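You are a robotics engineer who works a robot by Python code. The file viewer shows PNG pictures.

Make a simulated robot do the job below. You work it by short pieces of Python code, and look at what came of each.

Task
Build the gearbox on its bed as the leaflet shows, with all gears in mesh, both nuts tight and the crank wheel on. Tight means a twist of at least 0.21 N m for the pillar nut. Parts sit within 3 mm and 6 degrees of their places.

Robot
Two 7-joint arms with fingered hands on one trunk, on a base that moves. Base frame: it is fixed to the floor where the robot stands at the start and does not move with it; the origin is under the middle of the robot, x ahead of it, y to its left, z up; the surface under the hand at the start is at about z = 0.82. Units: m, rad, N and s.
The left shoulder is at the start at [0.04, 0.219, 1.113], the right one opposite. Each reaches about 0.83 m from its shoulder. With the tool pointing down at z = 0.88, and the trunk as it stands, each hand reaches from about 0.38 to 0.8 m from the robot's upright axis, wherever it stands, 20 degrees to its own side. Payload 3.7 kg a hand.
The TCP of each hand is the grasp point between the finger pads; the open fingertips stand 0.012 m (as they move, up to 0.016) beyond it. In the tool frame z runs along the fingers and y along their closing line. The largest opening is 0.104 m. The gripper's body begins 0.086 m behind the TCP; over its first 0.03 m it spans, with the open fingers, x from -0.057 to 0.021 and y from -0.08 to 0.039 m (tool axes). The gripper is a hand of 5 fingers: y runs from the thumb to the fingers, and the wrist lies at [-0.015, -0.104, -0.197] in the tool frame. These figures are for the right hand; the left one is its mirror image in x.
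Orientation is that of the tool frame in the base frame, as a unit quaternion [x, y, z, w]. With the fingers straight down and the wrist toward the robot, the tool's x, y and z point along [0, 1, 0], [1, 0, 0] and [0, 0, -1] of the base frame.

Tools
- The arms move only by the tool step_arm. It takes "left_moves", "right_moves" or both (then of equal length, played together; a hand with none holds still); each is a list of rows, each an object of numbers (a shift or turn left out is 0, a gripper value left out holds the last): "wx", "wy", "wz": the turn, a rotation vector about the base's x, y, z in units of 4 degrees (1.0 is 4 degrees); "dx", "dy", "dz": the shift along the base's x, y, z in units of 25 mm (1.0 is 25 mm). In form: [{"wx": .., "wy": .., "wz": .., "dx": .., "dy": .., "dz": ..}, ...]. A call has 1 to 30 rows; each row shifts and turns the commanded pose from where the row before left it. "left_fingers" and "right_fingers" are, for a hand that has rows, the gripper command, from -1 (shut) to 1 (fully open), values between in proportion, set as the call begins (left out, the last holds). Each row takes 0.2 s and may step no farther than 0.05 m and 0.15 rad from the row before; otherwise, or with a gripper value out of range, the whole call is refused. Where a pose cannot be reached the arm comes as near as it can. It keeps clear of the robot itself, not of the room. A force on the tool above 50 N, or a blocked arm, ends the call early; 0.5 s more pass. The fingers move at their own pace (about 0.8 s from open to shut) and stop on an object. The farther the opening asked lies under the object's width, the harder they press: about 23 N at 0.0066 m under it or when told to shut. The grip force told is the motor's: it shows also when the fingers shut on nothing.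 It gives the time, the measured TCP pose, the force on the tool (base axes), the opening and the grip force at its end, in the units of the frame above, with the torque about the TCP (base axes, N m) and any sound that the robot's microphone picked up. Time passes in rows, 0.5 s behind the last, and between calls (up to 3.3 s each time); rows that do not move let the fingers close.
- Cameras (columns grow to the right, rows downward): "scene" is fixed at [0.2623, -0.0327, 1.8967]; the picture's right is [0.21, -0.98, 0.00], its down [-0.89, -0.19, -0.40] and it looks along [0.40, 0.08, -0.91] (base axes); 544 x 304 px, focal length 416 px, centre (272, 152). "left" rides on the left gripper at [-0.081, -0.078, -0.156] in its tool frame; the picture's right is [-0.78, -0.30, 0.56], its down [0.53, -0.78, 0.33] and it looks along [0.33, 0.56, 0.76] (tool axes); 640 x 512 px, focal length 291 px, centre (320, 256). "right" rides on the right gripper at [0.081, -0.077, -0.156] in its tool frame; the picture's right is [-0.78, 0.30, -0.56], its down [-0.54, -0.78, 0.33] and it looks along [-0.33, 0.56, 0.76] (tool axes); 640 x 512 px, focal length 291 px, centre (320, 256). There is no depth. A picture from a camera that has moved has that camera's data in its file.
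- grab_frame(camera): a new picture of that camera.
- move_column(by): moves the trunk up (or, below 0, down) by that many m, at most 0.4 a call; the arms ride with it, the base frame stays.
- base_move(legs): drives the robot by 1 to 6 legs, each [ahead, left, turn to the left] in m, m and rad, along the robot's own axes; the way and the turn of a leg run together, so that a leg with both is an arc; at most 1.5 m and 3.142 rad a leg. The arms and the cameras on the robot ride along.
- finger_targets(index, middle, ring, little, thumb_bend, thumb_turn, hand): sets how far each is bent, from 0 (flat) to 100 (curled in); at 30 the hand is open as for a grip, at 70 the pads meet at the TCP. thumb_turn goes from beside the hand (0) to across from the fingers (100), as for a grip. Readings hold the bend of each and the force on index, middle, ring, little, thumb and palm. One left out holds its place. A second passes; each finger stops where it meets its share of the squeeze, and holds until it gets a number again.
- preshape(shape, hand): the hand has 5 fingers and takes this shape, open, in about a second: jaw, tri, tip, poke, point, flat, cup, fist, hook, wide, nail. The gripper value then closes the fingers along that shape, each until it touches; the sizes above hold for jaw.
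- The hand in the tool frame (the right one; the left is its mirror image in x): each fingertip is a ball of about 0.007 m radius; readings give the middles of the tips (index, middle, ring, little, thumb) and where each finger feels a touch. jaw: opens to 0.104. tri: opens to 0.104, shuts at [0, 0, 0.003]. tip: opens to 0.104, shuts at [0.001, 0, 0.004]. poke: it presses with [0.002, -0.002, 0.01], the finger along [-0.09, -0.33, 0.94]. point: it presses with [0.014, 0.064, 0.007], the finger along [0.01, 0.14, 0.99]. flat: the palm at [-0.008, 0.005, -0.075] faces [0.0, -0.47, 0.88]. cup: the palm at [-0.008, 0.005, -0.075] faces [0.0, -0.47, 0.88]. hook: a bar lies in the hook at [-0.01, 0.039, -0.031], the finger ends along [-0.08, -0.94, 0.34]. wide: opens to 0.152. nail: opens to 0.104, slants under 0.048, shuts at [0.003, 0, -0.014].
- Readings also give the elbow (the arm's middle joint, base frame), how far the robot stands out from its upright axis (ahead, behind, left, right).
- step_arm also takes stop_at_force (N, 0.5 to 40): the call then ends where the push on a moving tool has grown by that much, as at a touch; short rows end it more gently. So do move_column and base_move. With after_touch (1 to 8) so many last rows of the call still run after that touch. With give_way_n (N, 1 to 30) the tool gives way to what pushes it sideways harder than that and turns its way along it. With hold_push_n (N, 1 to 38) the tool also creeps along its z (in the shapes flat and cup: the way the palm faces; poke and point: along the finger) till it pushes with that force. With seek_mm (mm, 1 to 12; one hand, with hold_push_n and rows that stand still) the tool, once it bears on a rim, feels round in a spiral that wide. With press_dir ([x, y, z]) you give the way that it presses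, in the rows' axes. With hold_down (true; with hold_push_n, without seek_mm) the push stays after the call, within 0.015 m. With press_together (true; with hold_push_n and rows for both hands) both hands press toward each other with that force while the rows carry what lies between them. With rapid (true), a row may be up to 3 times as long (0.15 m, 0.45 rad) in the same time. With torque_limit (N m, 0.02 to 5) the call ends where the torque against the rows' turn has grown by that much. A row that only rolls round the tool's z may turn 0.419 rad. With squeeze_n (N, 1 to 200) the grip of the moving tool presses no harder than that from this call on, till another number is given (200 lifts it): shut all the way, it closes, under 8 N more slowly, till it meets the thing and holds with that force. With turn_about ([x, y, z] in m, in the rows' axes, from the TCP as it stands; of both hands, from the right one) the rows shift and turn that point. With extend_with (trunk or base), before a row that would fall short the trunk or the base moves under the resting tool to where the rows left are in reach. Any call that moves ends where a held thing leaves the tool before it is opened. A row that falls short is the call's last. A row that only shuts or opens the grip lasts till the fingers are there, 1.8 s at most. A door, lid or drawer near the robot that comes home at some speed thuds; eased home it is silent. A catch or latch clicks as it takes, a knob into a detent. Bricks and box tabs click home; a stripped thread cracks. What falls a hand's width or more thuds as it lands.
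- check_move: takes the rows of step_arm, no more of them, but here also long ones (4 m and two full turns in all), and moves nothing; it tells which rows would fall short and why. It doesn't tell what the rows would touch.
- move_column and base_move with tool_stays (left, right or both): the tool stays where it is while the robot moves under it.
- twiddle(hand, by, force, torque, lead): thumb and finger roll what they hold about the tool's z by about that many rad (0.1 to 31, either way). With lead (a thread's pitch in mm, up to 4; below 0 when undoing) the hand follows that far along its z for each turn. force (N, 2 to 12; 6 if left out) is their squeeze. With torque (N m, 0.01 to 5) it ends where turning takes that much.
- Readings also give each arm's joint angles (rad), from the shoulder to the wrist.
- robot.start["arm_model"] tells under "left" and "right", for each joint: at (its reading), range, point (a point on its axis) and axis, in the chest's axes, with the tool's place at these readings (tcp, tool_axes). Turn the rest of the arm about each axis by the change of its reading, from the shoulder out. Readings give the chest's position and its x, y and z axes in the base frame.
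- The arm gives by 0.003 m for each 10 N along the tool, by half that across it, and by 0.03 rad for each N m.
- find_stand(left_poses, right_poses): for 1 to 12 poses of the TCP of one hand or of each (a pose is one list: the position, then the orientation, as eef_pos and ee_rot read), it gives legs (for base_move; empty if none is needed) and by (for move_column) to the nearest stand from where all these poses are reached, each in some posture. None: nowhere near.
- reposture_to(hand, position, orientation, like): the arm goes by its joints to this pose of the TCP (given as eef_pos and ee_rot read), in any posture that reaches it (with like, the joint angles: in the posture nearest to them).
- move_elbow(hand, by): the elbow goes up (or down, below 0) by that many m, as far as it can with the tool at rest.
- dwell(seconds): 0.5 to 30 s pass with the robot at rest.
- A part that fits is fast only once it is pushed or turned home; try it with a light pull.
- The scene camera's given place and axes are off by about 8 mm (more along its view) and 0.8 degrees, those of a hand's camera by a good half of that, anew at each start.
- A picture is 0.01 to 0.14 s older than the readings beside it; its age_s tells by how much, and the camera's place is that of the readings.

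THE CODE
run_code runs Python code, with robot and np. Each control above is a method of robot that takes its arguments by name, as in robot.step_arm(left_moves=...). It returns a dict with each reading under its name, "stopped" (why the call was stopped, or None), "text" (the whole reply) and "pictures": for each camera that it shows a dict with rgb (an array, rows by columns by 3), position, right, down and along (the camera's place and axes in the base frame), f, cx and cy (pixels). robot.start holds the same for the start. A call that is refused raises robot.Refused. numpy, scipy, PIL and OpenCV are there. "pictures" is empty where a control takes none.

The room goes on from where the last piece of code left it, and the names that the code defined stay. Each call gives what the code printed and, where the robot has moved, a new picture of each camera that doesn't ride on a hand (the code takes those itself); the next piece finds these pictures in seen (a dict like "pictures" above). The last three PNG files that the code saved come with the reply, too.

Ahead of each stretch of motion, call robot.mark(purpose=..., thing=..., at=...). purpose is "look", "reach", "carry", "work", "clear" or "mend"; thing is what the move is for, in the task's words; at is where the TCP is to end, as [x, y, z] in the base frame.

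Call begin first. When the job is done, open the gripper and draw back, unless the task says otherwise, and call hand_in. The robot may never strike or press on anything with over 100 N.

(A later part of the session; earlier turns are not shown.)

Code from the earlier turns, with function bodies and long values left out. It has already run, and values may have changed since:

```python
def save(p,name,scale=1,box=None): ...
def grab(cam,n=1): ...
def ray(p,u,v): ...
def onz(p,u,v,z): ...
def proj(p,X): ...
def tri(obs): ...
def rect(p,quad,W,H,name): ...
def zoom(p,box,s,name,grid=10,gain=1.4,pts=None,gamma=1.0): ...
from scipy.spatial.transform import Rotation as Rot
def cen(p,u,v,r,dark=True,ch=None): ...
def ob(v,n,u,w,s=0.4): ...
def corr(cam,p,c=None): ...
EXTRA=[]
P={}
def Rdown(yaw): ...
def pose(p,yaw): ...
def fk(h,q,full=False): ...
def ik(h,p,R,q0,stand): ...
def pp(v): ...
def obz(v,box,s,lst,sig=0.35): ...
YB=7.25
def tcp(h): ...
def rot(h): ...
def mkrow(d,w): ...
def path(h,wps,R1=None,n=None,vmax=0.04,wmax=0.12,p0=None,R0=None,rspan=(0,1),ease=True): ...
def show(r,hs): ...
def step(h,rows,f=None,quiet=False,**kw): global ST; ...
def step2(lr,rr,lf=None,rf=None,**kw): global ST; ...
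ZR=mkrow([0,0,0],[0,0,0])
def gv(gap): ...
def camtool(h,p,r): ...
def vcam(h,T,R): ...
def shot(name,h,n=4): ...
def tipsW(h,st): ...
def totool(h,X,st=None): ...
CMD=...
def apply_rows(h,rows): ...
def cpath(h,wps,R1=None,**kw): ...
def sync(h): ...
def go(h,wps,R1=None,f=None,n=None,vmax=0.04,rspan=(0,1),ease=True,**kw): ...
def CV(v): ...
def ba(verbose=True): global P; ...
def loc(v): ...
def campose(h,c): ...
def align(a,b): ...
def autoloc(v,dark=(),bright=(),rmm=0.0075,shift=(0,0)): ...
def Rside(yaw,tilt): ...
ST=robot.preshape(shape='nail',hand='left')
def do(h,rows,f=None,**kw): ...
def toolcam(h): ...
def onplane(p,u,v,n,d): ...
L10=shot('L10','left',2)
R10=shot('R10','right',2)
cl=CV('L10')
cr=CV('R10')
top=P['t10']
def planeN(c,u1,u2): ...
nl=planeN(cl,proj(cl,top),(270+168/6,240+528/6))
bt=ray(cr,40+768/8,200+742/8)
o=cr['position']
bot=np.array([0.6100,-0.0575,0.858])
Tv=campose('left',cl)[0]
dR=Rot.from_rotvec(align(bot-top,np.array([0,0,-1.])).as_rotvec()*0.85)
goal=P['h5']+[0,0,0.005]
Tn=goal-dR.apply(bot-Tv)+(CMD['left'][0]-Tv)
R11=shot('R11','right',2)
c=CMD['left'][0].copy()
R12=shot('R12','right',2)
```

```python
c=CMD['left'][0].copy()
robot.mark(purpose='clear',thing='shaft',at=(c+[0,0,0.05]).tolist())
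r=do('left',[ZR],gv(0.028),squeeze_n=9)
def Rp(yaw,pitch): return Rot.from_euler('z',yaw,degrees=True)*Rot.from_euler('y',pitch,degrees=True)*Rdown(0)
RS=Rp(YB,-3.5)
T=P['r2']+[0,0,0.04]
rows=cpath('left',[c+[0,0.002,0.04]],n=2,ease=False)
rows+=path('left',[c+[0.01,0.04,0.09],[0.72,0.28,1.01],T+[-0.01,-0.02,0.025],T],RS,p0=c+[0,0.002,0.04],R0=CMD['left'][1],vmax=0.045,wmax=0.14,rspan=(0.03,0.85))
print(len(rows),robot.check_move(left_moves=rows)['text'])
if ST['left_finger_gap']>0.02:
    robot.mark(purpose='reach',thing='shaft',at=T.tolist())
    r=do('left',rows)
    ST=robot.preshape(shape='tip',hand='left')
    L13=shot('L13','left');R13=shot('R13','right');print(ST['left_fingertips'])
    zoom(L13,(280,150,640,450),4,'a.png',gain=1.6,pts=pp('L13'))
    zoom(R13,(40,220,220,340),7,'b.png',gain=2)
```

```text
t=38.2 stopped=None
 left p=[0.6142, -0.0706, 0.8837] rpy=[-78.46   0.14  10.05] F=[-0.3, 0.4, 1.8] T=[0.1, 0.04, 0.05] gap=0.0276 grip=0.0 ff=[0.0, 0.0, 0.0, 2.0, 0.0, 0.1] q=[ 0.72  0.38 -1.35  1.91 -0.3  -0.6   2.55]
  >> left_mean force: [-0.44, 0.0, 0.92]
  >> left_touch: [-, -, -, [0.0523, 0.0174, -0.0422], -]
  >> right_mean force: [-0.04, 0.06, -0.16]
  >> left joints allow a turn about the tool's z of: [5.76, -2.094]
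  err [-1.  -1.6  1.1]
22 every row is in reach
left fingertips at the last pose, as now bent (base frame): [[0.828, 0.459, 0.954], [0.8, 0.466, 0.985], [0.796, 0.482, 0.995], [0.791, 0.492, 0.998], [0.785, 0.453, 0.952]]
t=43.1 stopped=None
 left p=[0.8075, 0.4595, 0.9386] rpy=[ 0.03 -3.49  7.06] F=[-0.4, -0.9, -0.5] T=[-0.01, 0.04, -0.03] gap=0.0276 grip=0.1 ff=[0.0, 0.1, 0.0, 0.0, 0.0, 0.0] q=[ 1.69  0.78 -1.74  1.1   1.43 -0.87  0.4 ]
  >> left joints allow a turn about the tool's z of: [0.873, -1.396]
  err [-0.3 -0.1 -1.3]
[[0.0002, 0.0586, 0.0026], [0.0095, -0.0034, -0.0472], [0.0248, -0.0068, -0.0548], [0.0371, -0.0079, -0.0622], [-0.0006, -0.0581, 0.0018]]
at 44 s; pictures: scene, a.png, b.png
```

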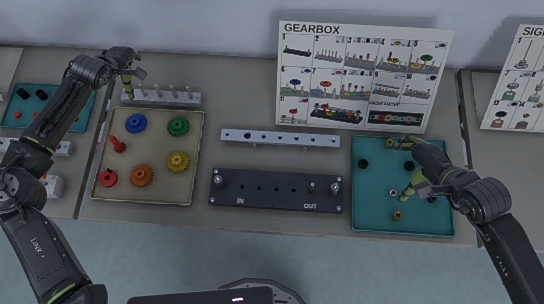

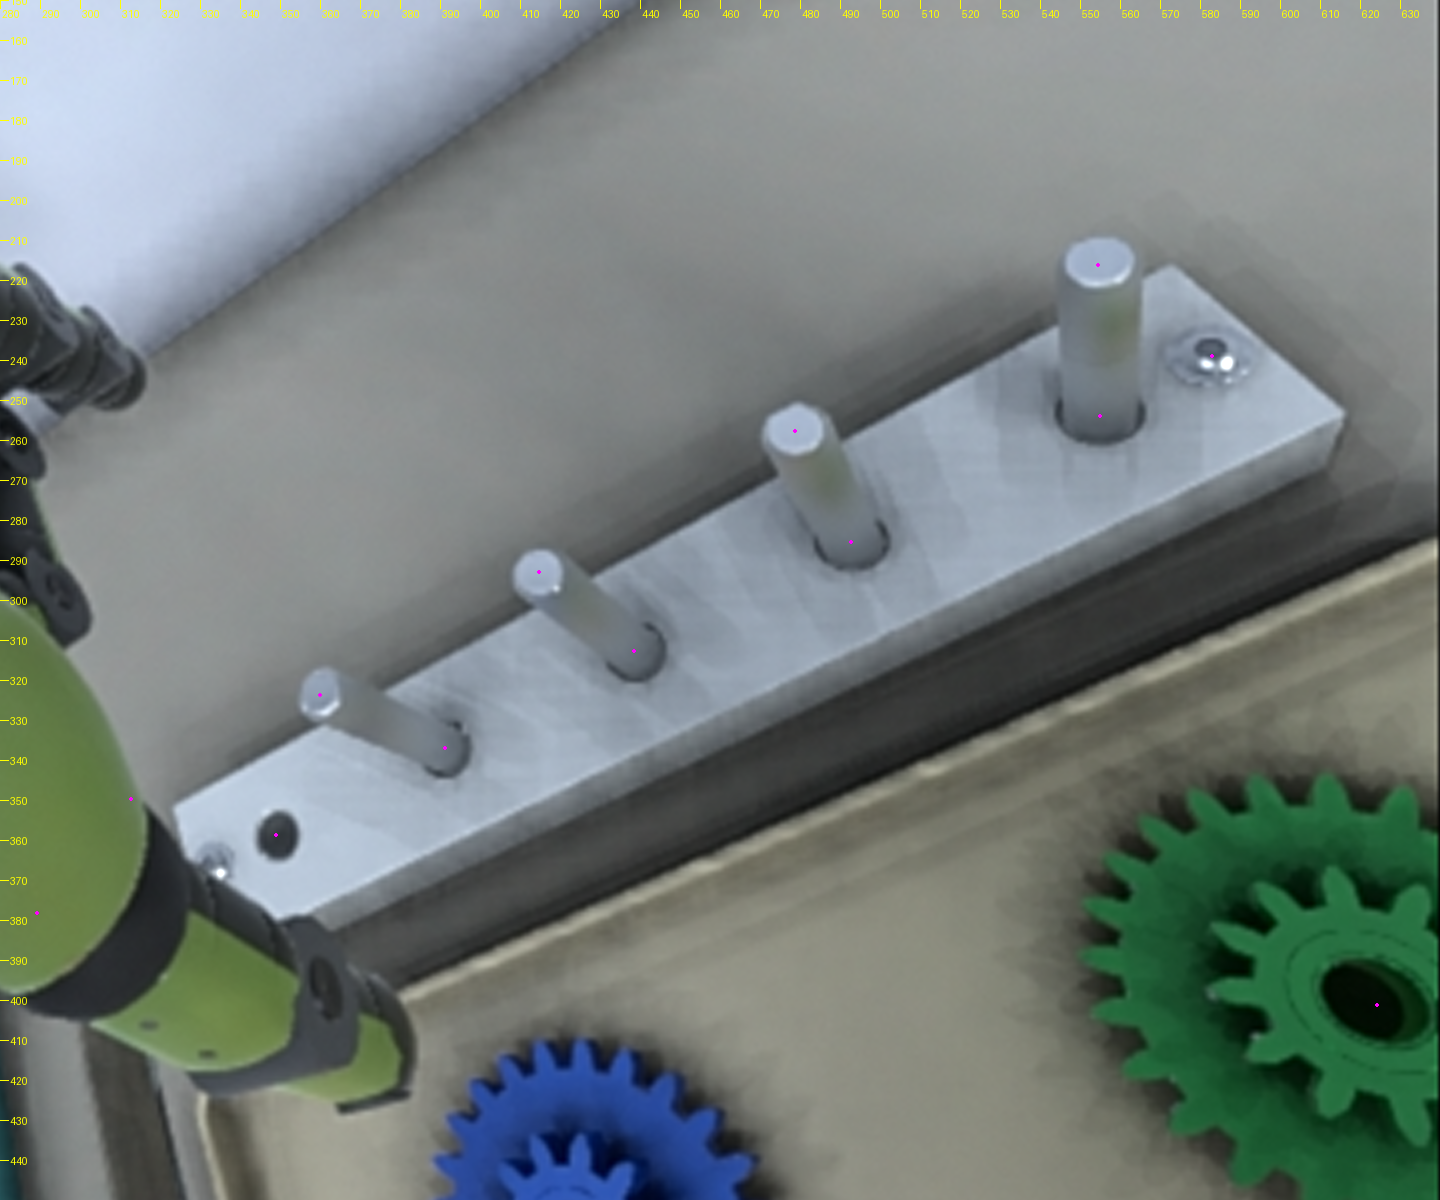

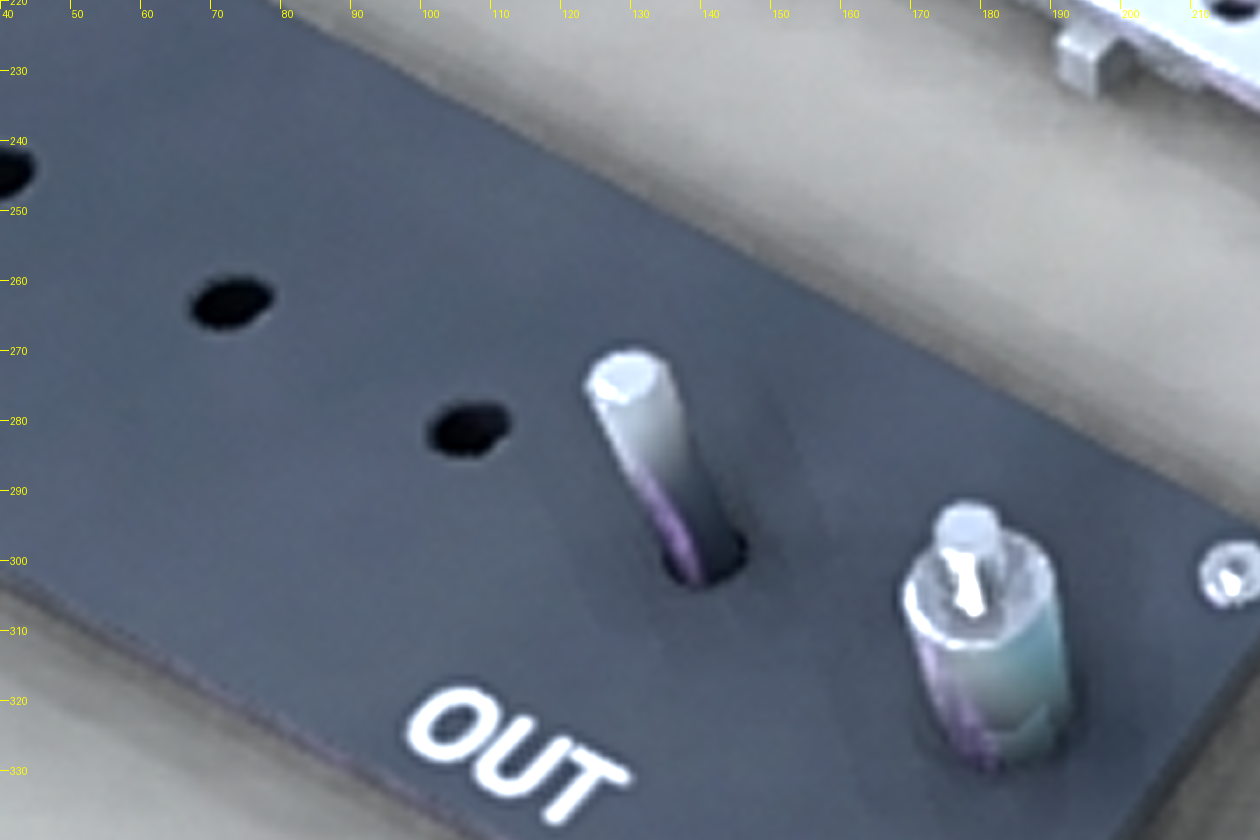

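```python
obz('L13',(280,150),4,[('r2',321,693),('r3',538,572),('r4',795,429),('r5',1100,261),('k1',278,835),('k5',1100,414),('k4',852,541),('k3',635,651),('green',1376,1000)])
cl=loc('L13');Tv,Rv=campose('left',cl);OFFL=CMD['left'][0]-Tv;print('cmd-vis',OFFL,(Rv*Rdown(0).inv()).as_euler('xyz',degrees=True))
ob('R13','h4',*cen(R13,106.8,281.2,7),0.25);ob('R13','h3',*cen(R13,73,263.2,7),0.25);ob('R13','bs4',*cen(R13,172.5,359.7,8,dark=False),0.3);ob('R13','bs3',*cen(R13,216,301.5,7,dark=False),0.3)
cr=loc('R13');print([ (z,proj(cr,[*P['h5'][:2],z]).round(1)) for z in [0.894,0.897,0.9]], 40+628/7,220+376/7)
def pick_shaft(n,off):
    T=P[n]+off+[0,0,-0.008]
    robot.mark(purpose='reach',thing='shaft',at=T.tolist())
    go('left',[[T[0],T[1],T[2]+0.02],T],RS,f=gv(0.02),n=5)
    do('left',[ZR],-1,squeeze_n=5)
    if ST['left_finger forces'][0]<2: do('left',[ZR],-1)
    print(ST['left_fingertips'])
pick_shaft('r2',OFFL*0.7)
L14=shot('L14','left')
zoom(L14,(290,250,480,400),7,'a.png',pts=pp('L14'),gain=1.7)
```

```text
L13 loc [-0.3  0.1 -0.1 -0.   0.7  1.5] res {'r2': 0.1, 'r3': 0.5, 'r4': 0.1, 'r5': 0.7, 'k1': 0.3, 'k5': 0.0, 'k4': 0.2, 'k3': 0.5, 'green': 0.5}
cmd-vis [ 0.00155364 -0.00011377  0.00026301] [-0.01111794 -3.36294175  6.9678788 ]
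R13 loc [ 0.3 -0.1 -0.3  0.9 -1.4 -2.6] res {'h4': 0.1, 'h3': 0.1, 'bs4': 0.2, 'bs3': 0.1}
[(0.894, array([130.8, 277.3])), (0.897, array([130.1, 275.8])), (0.9, array([129.5, 274.3]))] 129.71428571428572 273.7142857142857
t=45.6 stopped=None
 left p=[0.8076, 0.4589, 0.8902] rpy=[-0.05 -3.41  7.22] F=[0.0, -0.3, -0.3] T=[0.01, 0.01, 0.03] gap=0.026 grip=0.0 ff=[0.0, 0.1, 0.0, 0.0, 0.0, 0.0] q=[ 1.64  0.77 -1.81  1.09  1.42 -0.76  0.45]
  >> left joints allow a turn about the tool's z of: [0.698, -1.396]
  err [-1.2 -0.6 -1.9]
t=47.1 stopped=None
 left p=[0.8076, 0.4589, 0.8901] rpy=[-0.05 -3.41  7.14] F=[0.7, 0.2, -0.4] T=[0.01, 0.0, -0.03] gap=0.0068 grip=5.4 ff=[5.1, 0.0, 0.0, 0.0, 5.1, 0.1] q=[ 1.64  0.77 -1.81  1.09  1.42 -0.76  0.45]
  >> left_mean force: [-0.14, -0.24, 0.2]
  >> left_touch: [[-0.0009, 0.0034, 0.0042], -, -, -, [-0.0003, -0.0076, 0.0028]]
  >> right_mean force: [-0.08, 0.01, -0.07]
  >> left joints allow a turn about the tool's z of: [0.698, -1.396]
  err [-1.2 -0.6 -2. ]
[[-0.0013, 0.0068, 0.0038], [0.0092, -0.0043, -0.0517], [0.0246, -0.007, -0.0595], [0.036, -0.0075, -0.0663], [-0.0002, -0.0128, 0.003]]
at 47 s; pictures: scene, a.png
```

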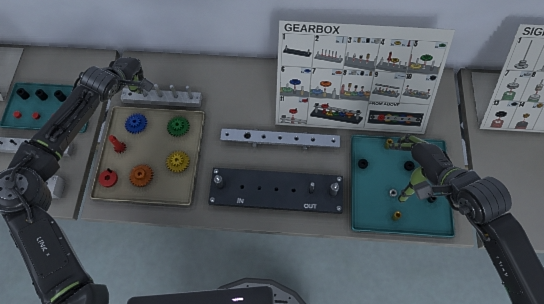

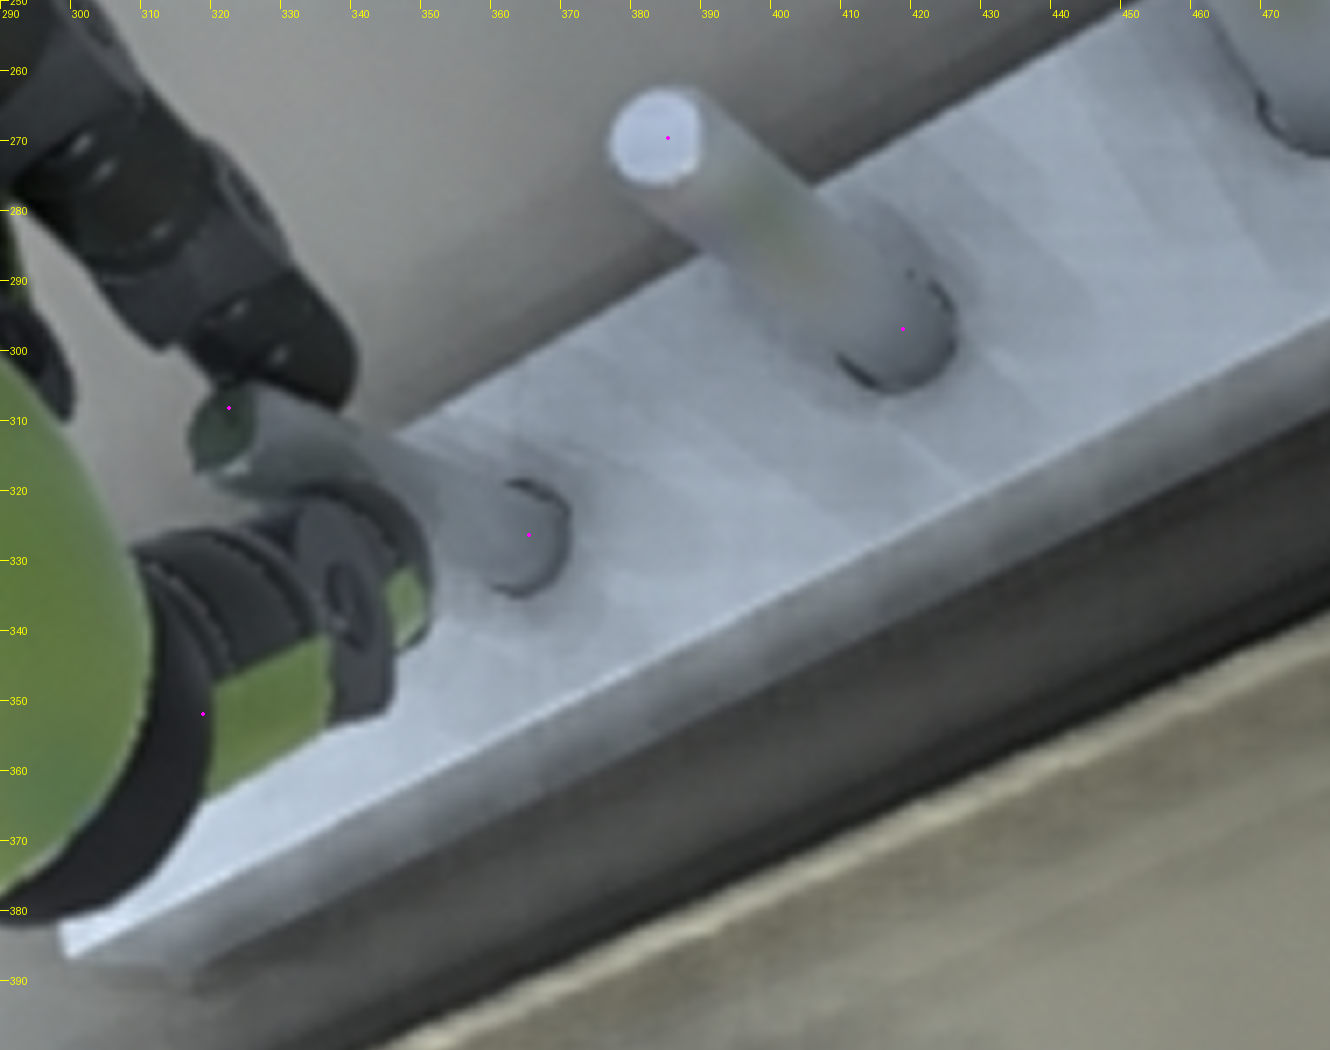

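```python
def carry_shaft(hn,off):
    h=P[hn];c=CMD['left'][0].copy()
    T=np.array([h[0],h[1],0.917])+off
    rows=cpath('left',[c+[0,0,0.035]],n=3,ease=False)
    rows+=path('left',[c+[-0.02,-0.008,0.08],[0.72,c[1]-0.12,1.0],T+[0.012,0.045,0.055],T],RS,p0=c+[0,0,0.035],R0=CMD['left'][1],vmax=0.045)
    robot.mark(purpose='carry',thing='shaft',at=T.tolist())
    do('left',rows);print(ST['left_fingertips'])
carry_shaft('h4',np.array([0.001,0.001,0]))
L15=shot('L15','left',3);R15=shot('R15','right',3)
zoom(L15,(300,260,450,370),9,'a.png',gain=2.2,pts=pp('L15'))
zoom(R15,(60,220,190,320),10,'b.png',gain=2)
```

```text
t=52.0 stopped=None
 left p=[0.6065, -0.0154, 0.9156] rpy=[ 0.19 -3.5   7.21] F=[0.0, -0.1, -1.4] T=[0.02, -0.02, 0.0] gap=0.0059 grip=5.3 ff=[5.2, 0.1, 0.0, 0.0, 5.1, 0.0] q=[ 1.82 -0.02 -1.79  1.84  1.07 -1.5   1.92]
  >> left_touch: [[-0.0007, 0.0025, 0.004], -, -, -, [0.0, -0.0072, 0.0035]]
  >> left joints allow a turn about the tool's z of: [3.491, -1.396]
  err [ 0.6 -1.9 -1.4]
[[-0.0013, 0.0068, 0.0038], [0.0084, -0.0018, -0.0574], [0.0252, -0.0052, -0.0642], [0.0362, -0.0055, -0.069], [-0.0002, -0.0128, 0.003]]
at 52 s; pictures: scene, a.png, b.png
```

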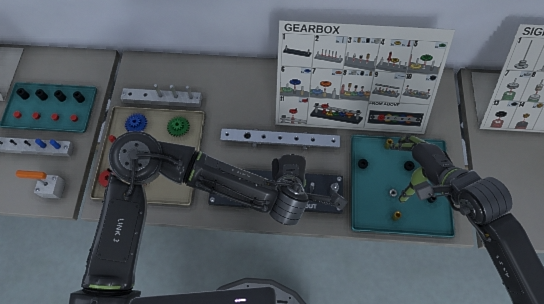

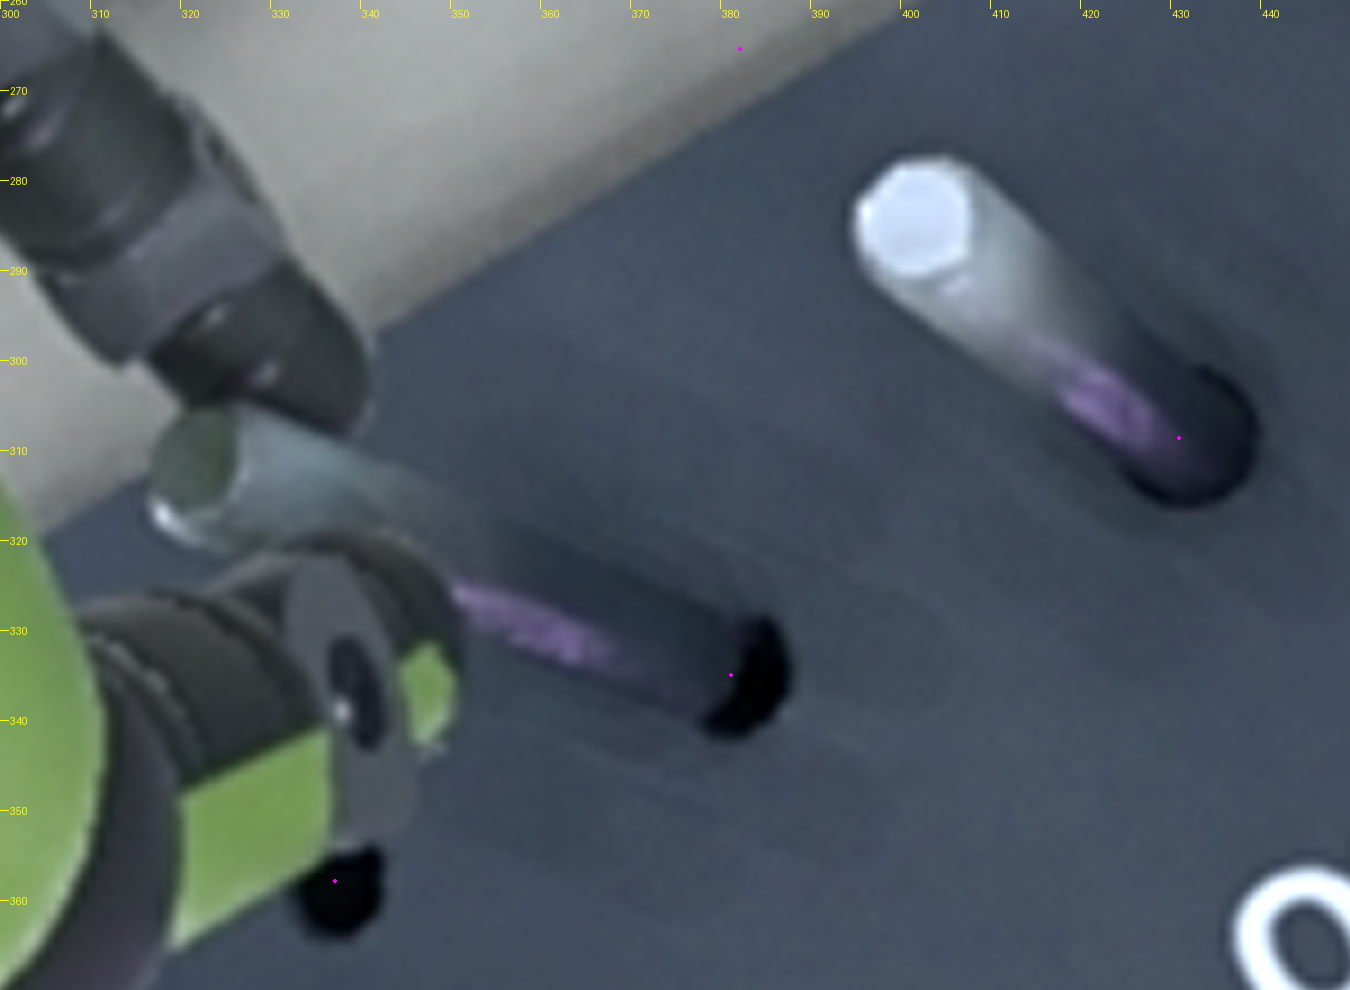

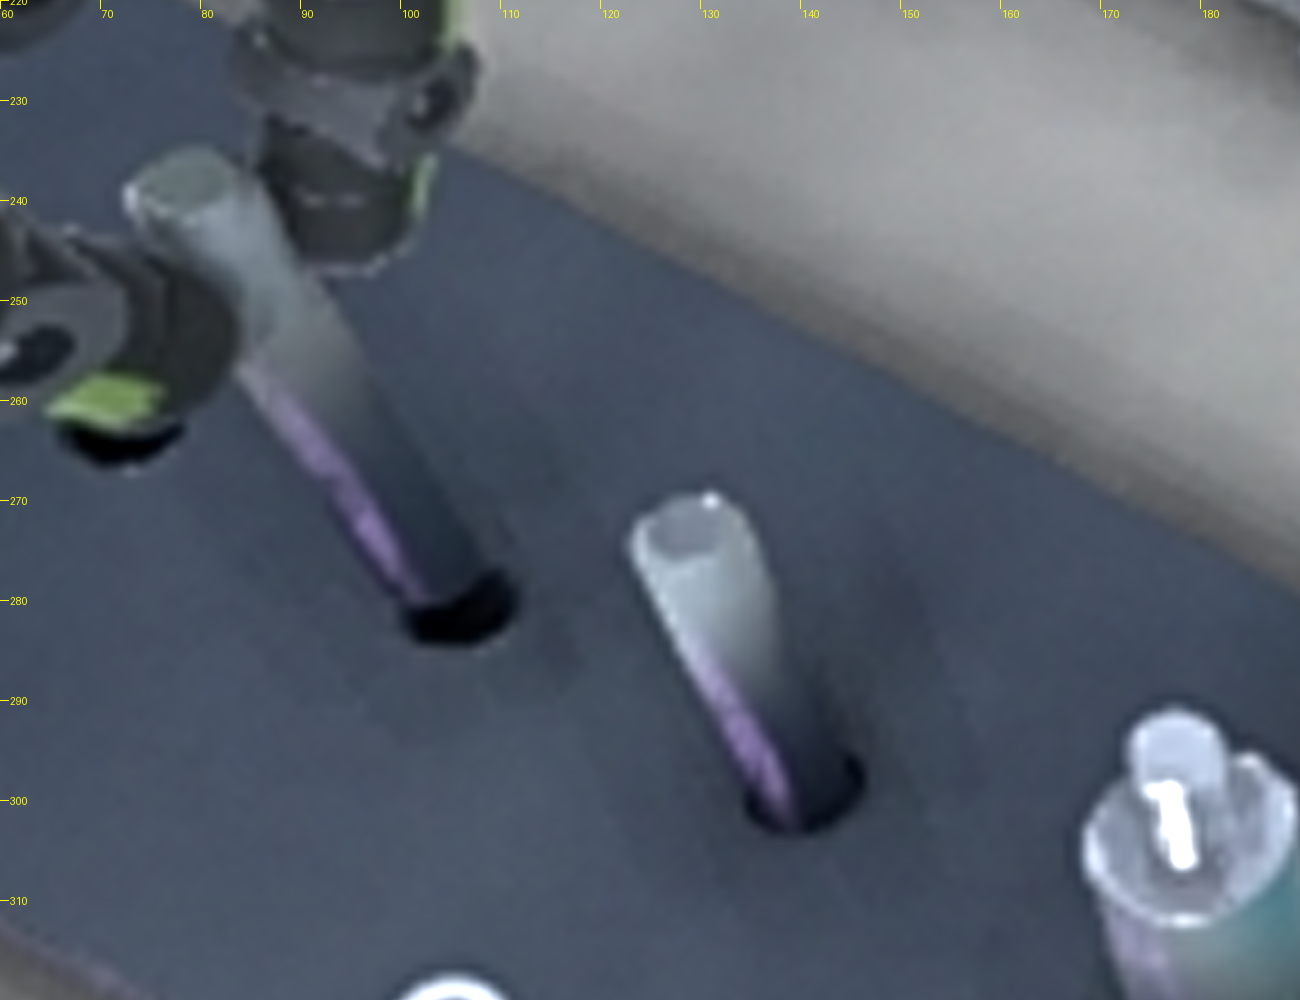

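```python
obz('L15',(300,260),9,[('h4',731,678),('h5',1187,436),('h3',338,887)],0.4)
cl=autoloc('L15',[],['bs3','bs4']);Tv,Rv=campose('left',cl);print(Tv,CMD['left'][0])
ztop=Tv[2]+0.009
top=onz(cl,300+194/9,260+460/9,ztop);bot=onz(cl,300+688/9,260+668/9,ztop-0.075);print(top,bot,P['h4'])
print('s5 top',onz(cl,300+915/9,260+216/9,0.9),onz(cl,300+915/9,260+216/9,0.897),P['h5'])
def insert_shaft(hn,top,bot,Tv):
    dR=Rot.from_rotvec(align(bot-top,np.array([0,0,-1.])).as_rotvec()*0.8);print('tilt',np.degrees(dR.as_rotvec()).round(1))
    Tn=P[hn]+[0,0,0.003]-dR.apply(bot-Tv)+(CMD['left'][0]-Tv)
    rows=cpath('left',[Tn],dR*CMD['left'][1],n=3,ease=False)+[mkrow([0,0,-0.003],[0,0,0])]*8
    robot.mark(purpose='work',thing='shaft',at=(Tn+[0,0,-0.02]).tolist())
    do('left',rows,stop_at_force=3.5);print('sunk',(Tn[2]-0.003-CMD['left'][0][2]).round(4),ST['left_fingertips'])
insert_shaft('h4',top,bot,Tv)
R16=shot('R16','right',2)
zoom(R16,(60,220,190,320),10,'b.png',gain=2)
```

```text
L15 loc [-0.4  0.4  0.5  3.   0.6  0.5] res {'h4': 0.6, 'h5': 0.7, 'h3': 0.1, 'bs3': 6.4, 'bs4': 0.6}
[ 0.60561458 -0.01472561  0.91689996] [ 0.605908   -0.01351742  0.917     ]
[ 0.60425677 -0.01414736  0.92589996] [ 0.60429659 -0.01418662  0.85089996] [ 0.604908   -0.01451742  0.84142795]
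s5 top [ 0.61190294 -0.05896314  0.9       ] [ 0.61332405 -0.05820415  0.897     ] [ 0.61080386 -0.0591717   0.84138232]
tilt [0. 0. 0.]
t=54.8 stopped=stopped in row 11 (left hand): the force on the tool changed by as much as was asked; the commanded pose now lies on the row's line, as far along as the tool got
 left p=[0.6059, -0.0153, 0.8891] rpy=[ 0.12 -3.26  7.14] F=[0.2, 0.4, -0.1] T=[0.01, 0.0, 0.0] gap=0.0038 grip=5.2 ff=[4.3, 0.0, 0.0, 0.0, 4.7, 0.1] q=[ 1.71 -0.02 -1.79  1.83  0.97 -1.53  1.92]
  >> left_touch: [[0.0006, 0.0018, 0.004], -, -, -, [0.0, -0.0074, 0.004]]
  >> left joints allow a turn about the tool's z of: [3.491, -1.396]
  >> stopped in row 11 (left hand): the force on the tool changed by as much as was asked; the commanded pose now lies on the row's line, as far along as the tool got
  err [-0.6 -1.4  0. ]
sunk 0.0184 [[-0.0013, 0.0068, 0.0038], [0.0084, -0.0018, -0.0574], [0.0252, -0.0052, -0.0642], [0.0362, -0.0055, -0.069], [-0.0002, -0.0128, 0.003]]
at 55 s; pictures: scene, b.png
```

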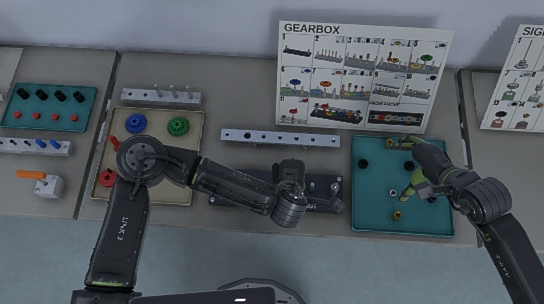

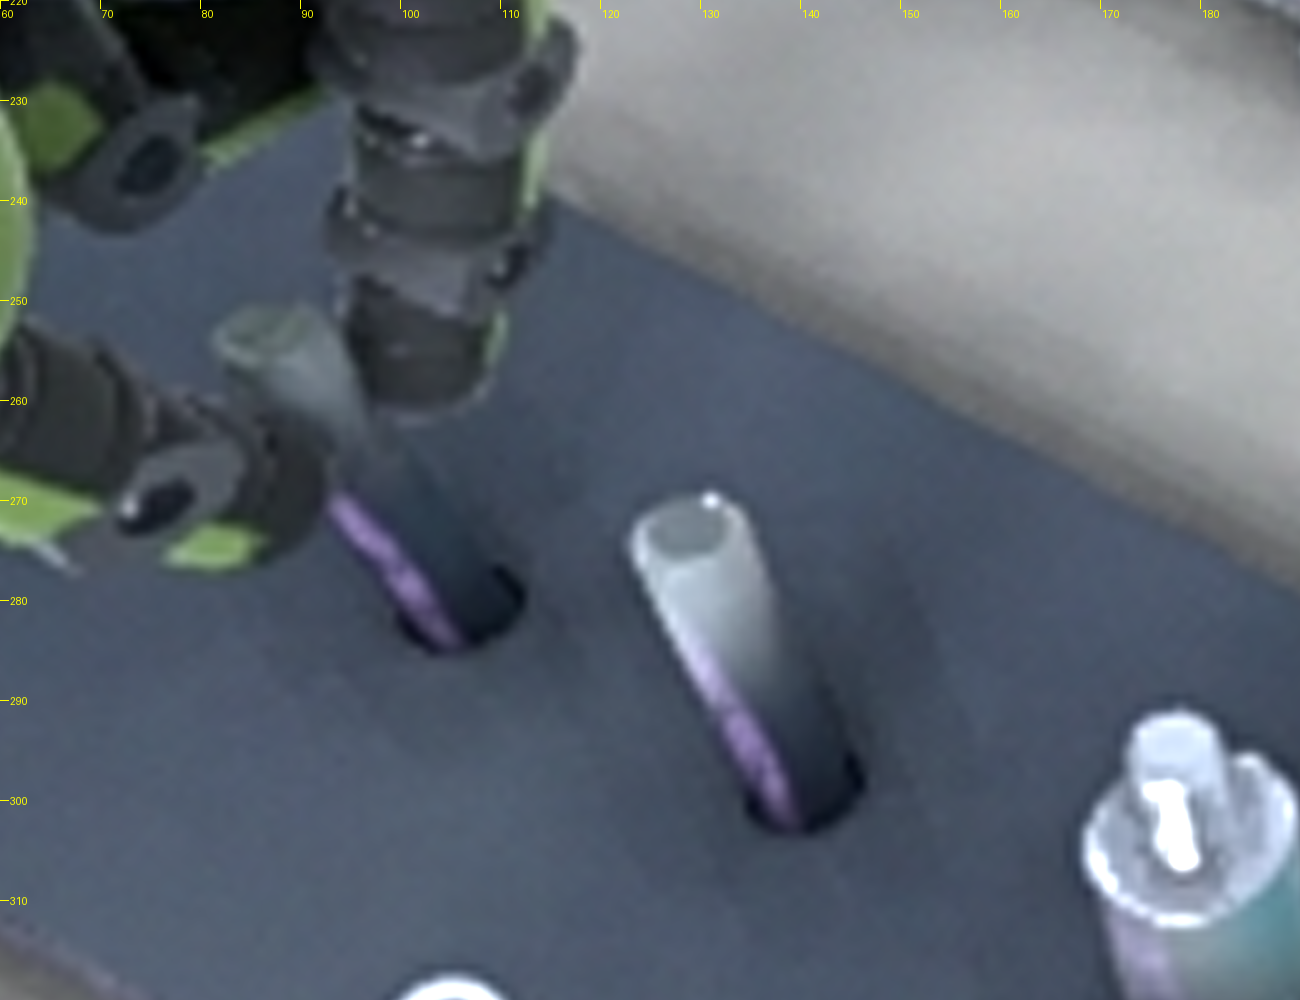

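```python
robot.mark(purpose='work',thing='shaft',at=CMD['left'][0].tolist())
r=do('left',[ZR]*5,hold_push_n=7,press_dir=[0,0,-1]);print(ST['left_fingertips'])
R17=shot('R17','right',3)
zoom(R17,(60,220,190,320),10,'b.png',gain=2)
```

```text
t=56.2 stopped=None
 left p=[0.6077, -0.0165, 0.8839] rpy=[-0.06 -3.57  7.14] F=[1.5, -1.8, 4.0] T=[0.01, -0.01, -0.02] gap=0.004 grip=5.2 ff=[5.1, 0.1, 0.1, 0.0, 3.7, 0.0] q=[ 1.7  -0.02 -1.81  1.83  0.96 -1.53  1.93]
  >> left_mean force: [0.72, -1.1, 1.95]
  >> left_touch: [[-0.0004, 0.002, 0.0032], -, -, -, [0.0015, -0.0076, 0.0031]]
  >> right_mean force: [-0.18, 0.13, -0.12]
  >> left joints allow a turn about the tool's z of: [3.491, -1.396]
  err [ 1.2 -2.6  0. ]
[[-0.0017, 0.0063, 0.0039], [0.0082, -0.0024, -0.0565], [0.0252, -0.0052, -0.0642], [0.0369, -0.0063, -0.069], [-0.0015, -0.0118, 0.0032]]
at 56 s; pictures: scene, b.png
```

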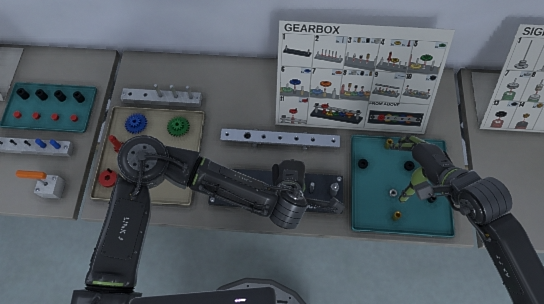

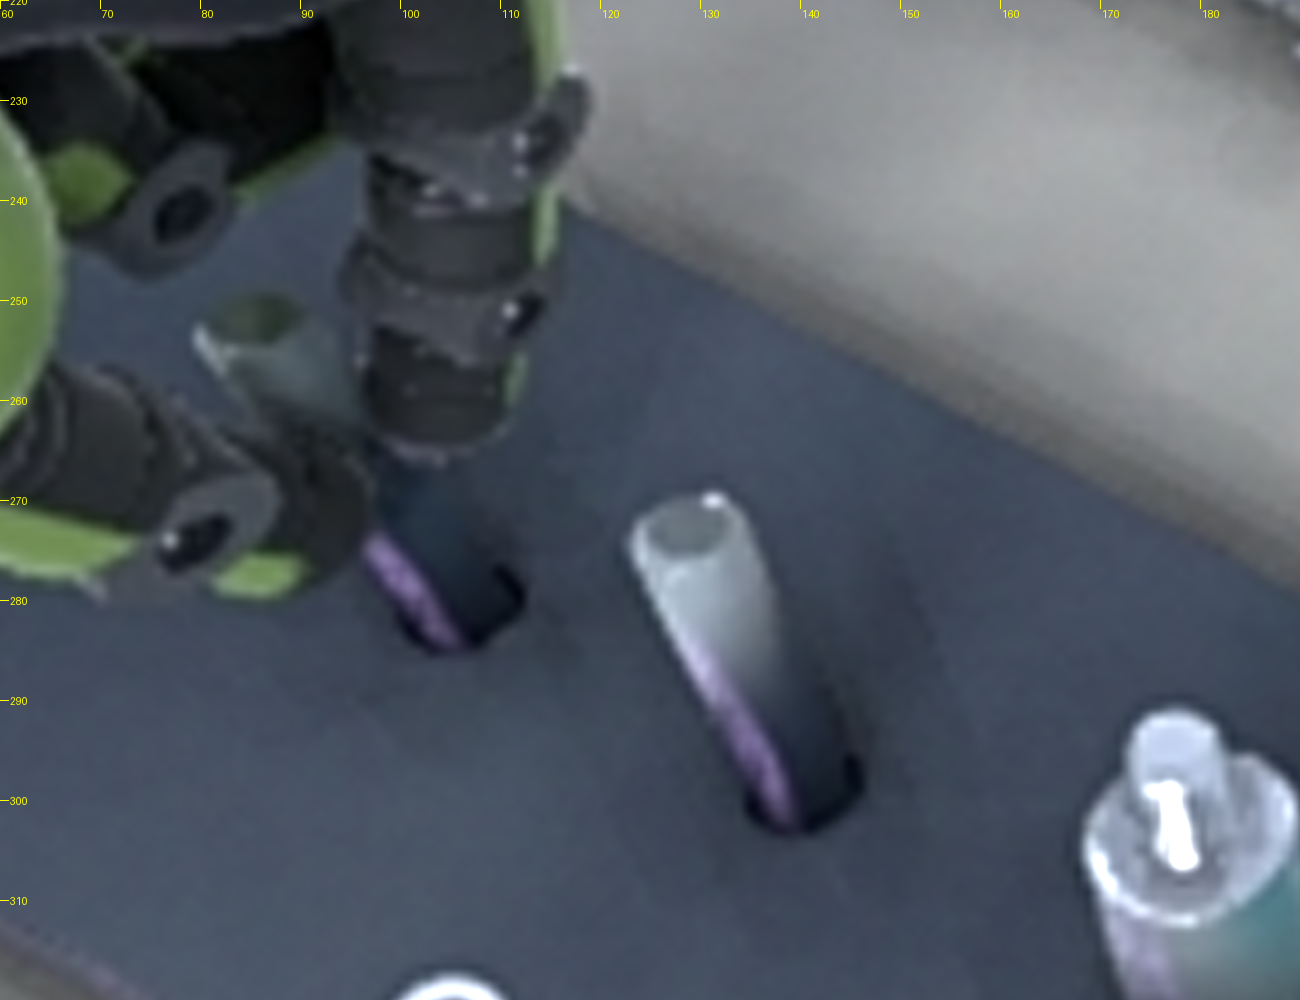

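```python
def release_and_next(n,off):
    c=CMD['left'][0].copy()
    robot.mark(purpose='clear',thing='shaft',at=(c+[0,0,0.035]).tolist())
    do('left',[ZR],gv(0.022),squeeze_n=9,quiet=True)
    T=P[n]+off+[0,0,-0.008]
    rows=cpath('left',[c+[0,0,0.03]],n=2,ease=False)
    rows+=path('left',[c+[0.015,0.03,0.065],[0.72,0.24,0.975],T+[-0.006,-0.004,0.045],T+[0,0,0.02],T],RS,p0=c+[0,0,0.03],R0=CMD['left'][1],vmax=0.045)
    robot.mark(purpose='reach',thing='shaft',at=T.tolist())
    do('left',rows)
release_and_next('r3',np.array([-0.0005,0,0]))
L18=shot('L18','left');R18=shot('R18','right',3)
tw=tipsW('left',ST)[[0,4]]
zoom(L18,(290,250,480,400),7,'a.png',pts=np.r_[proj(CV('L18'),tw),pp('L18')],gain=1.7)
zoom(R18,(60,220,190,320),8,'b.png',gain=2)
zoom(L10,(220,125,410,260),7,'c.png',gain=1.2,grid=0)
```

```text
t=62.8 stopped=None
 left p=[0.8115, 0.4143, 0.8893] rpy=[-0.05 -3.41  7.22] F=[0.7, 0.4, -0.6] T=[0.01, 0.02, 0.04] gap=0.0228 grip=0.0 ff=[0.0, 0.0, 0.0, 0.1, 0.0, 0.0] q=[ 1.61  0.73 -1.76  1.17  1.28 -0.82  0.61]
  >> left joints allow a turn about the tool's z of: [0.873, -1.396]
  err [-1.5 -0.4 -2.5]
at 63 s; pictures: scene, a.png, b.png, c.png
```

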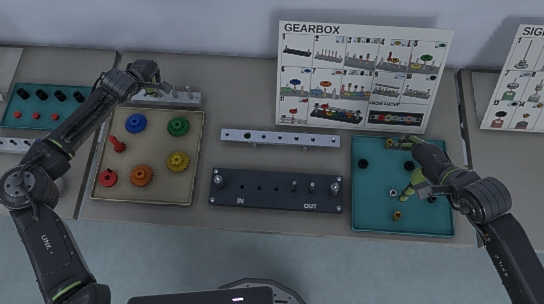

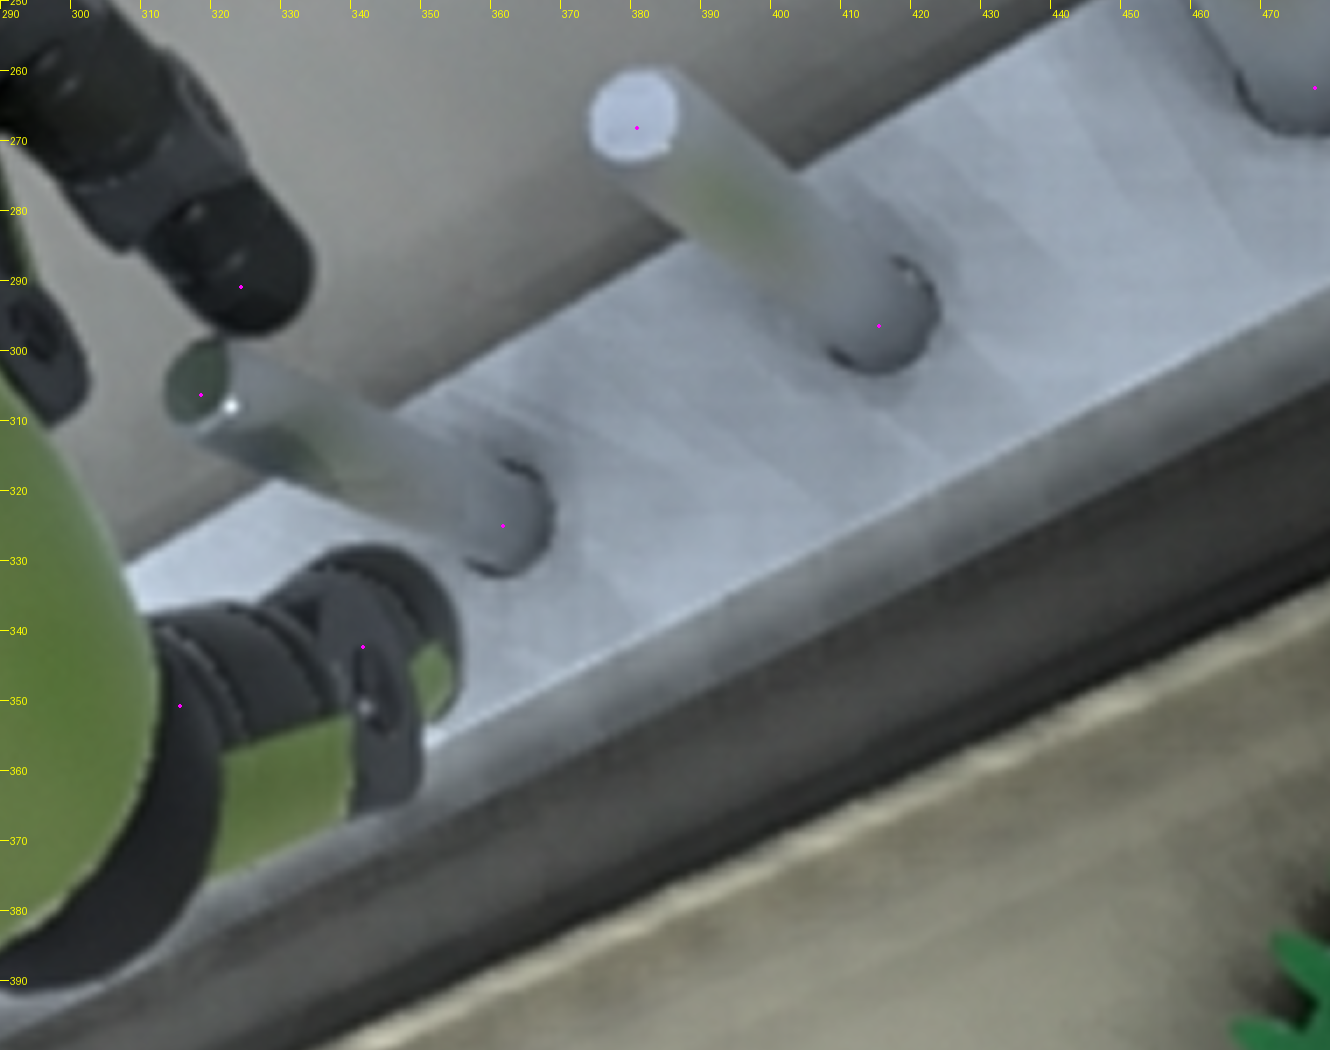

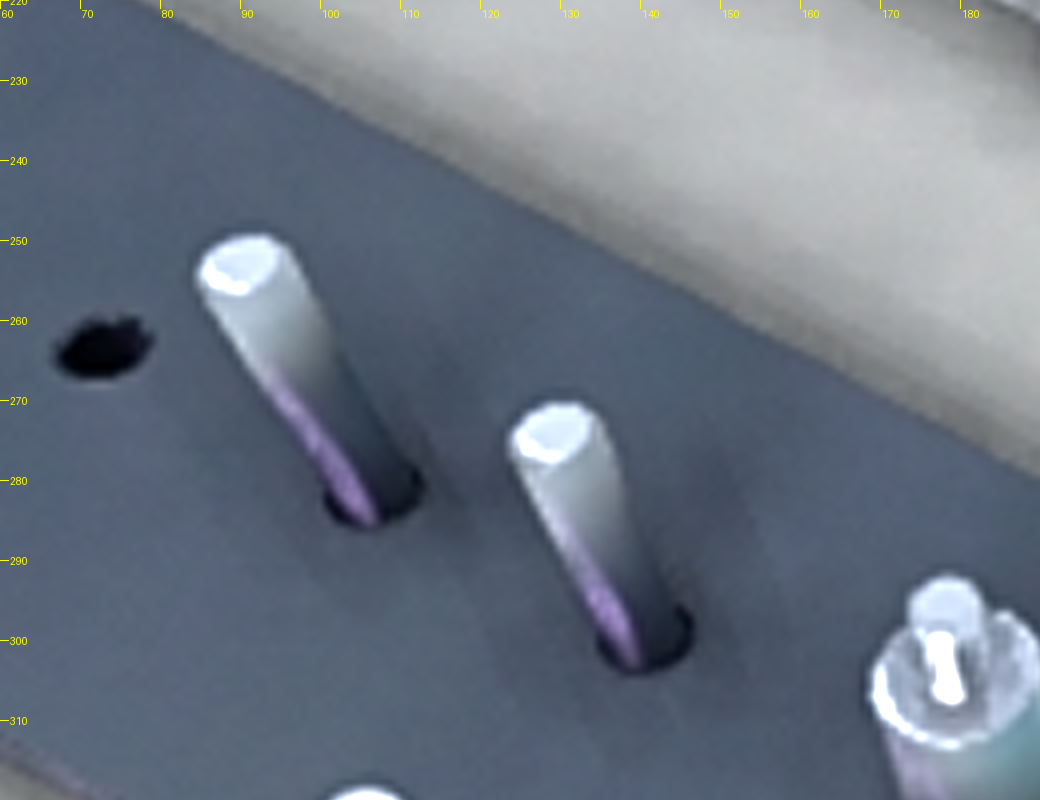

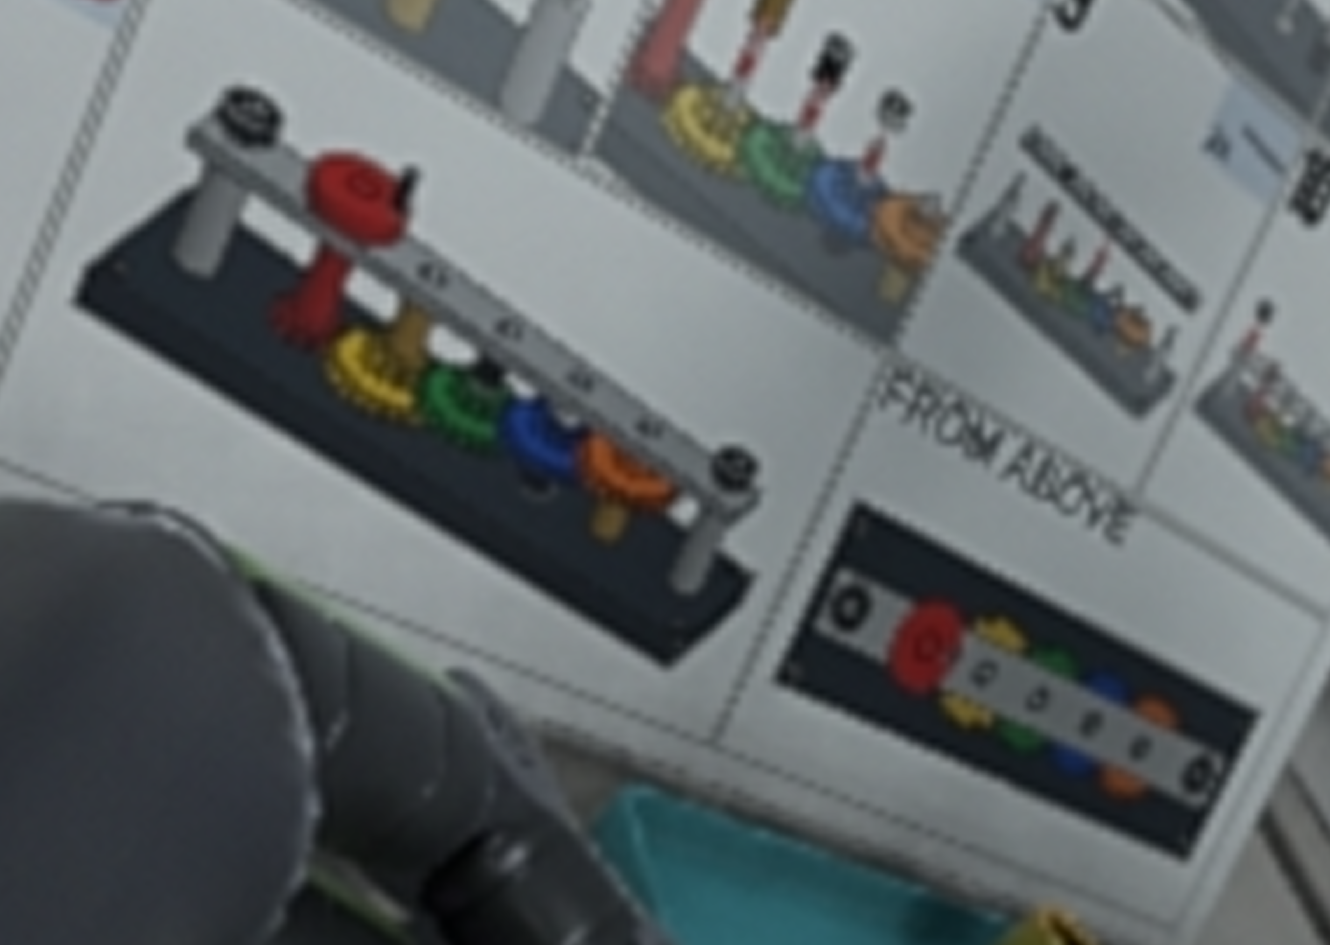

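```python
def close_light(h,sq=5):
    do(h,[ZR],-1,squeeze_n=sq)
    if min(ST[h+'_finger forces'][0],ST[h+'_finger forces'][4])<1.5: do(h,[ZR],-1)
    print(ST[h+'_fingertips'])
    return min(ST[h+'_finger forces'][0],ST[h+'_finger forces'][4])>1.5
if close_light('left'):
    carry_shaft('h3',np.array([0.0005,0.001,0]))
L19=shot('L19','left',3);R19=shot('R19','right',3)
zoom(L19,(300,260,450,370),9,'a.png',gain=2.2,pts=pp('L19'))
zoom(R19,(20,200,150,300),10,'b.png',gain=2)
```

```text
t=64.5 stopped=None
 left p=[0.8115, 0.4144, 0.8892] rpy=[ 0.03 -3.49  7.06] F=[0.5, 0.8, -0.2] T=[0.01, 0.02, 0.02] gap=0.0043 grip=3.6 ff=[4.4, 0.0, 0.0, 0.0, 4.0, 0.0] q=[ 1.61  0.73 -1.75  1.17  1.28 -0.82  0.61]
  >> left_mean force: [0.29, -0.03, 0.0]
  >> left_touch: [[0.0008, 0.0031, 0.004], -, -, -, [0.0026, -0.0061, 0.0029]]
  >> right_mean force: [-0.06, 0.0, -0.02]
  >> left joints allow a turn about the tool's z of: [0.873, -1.396]
  err [-1.5 -0.3 -2.6]
[[-0.001, 0.0073, 0.004], [0.0091, -0.0037, -0.0528], [0.0232, -0.0067, -0.0617], [0.0363, -0.0078, -0.0658], [-0.0008, -0.012, 0.0029]]
t=65.7 stopped=stopped in row 4 (left hand): the held thing left the tool; the commanded pose is now the measured one
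 left p=[0.8141, 0.4125, 0.9168] rpy=[-0.06 -3.41  7.31] F=[0.0, -0.4, -0.2] T=[0.0, -0.03, -0.01] gap=0.0022 grip=3.0 ff=[0.0, 0.1, 0.0, 0.0, 0.0, 0.0] q=[ 1.65  0.73 -1.72  1.17  1.3  -0.87  0.58]
  >> left joints allow a turn about the tool's z of: [0.873, -1.396]
  >> stopped in row 4 (left hand): the held thing left the tool; the commanded pose is now the measured one
  err [ 1.1 -2.2 -0.1]
[[-0.0018, 0.0039, 0.0033], [0.0087, -0.0041, -0.0543], [0.0245, -0.0067, -0.0613], [0.0357, -0.0078, -0.0671], [-0.0008, -0.009, 0.0017]]
at 66 s; pictures: scene, a.png, b.png
```

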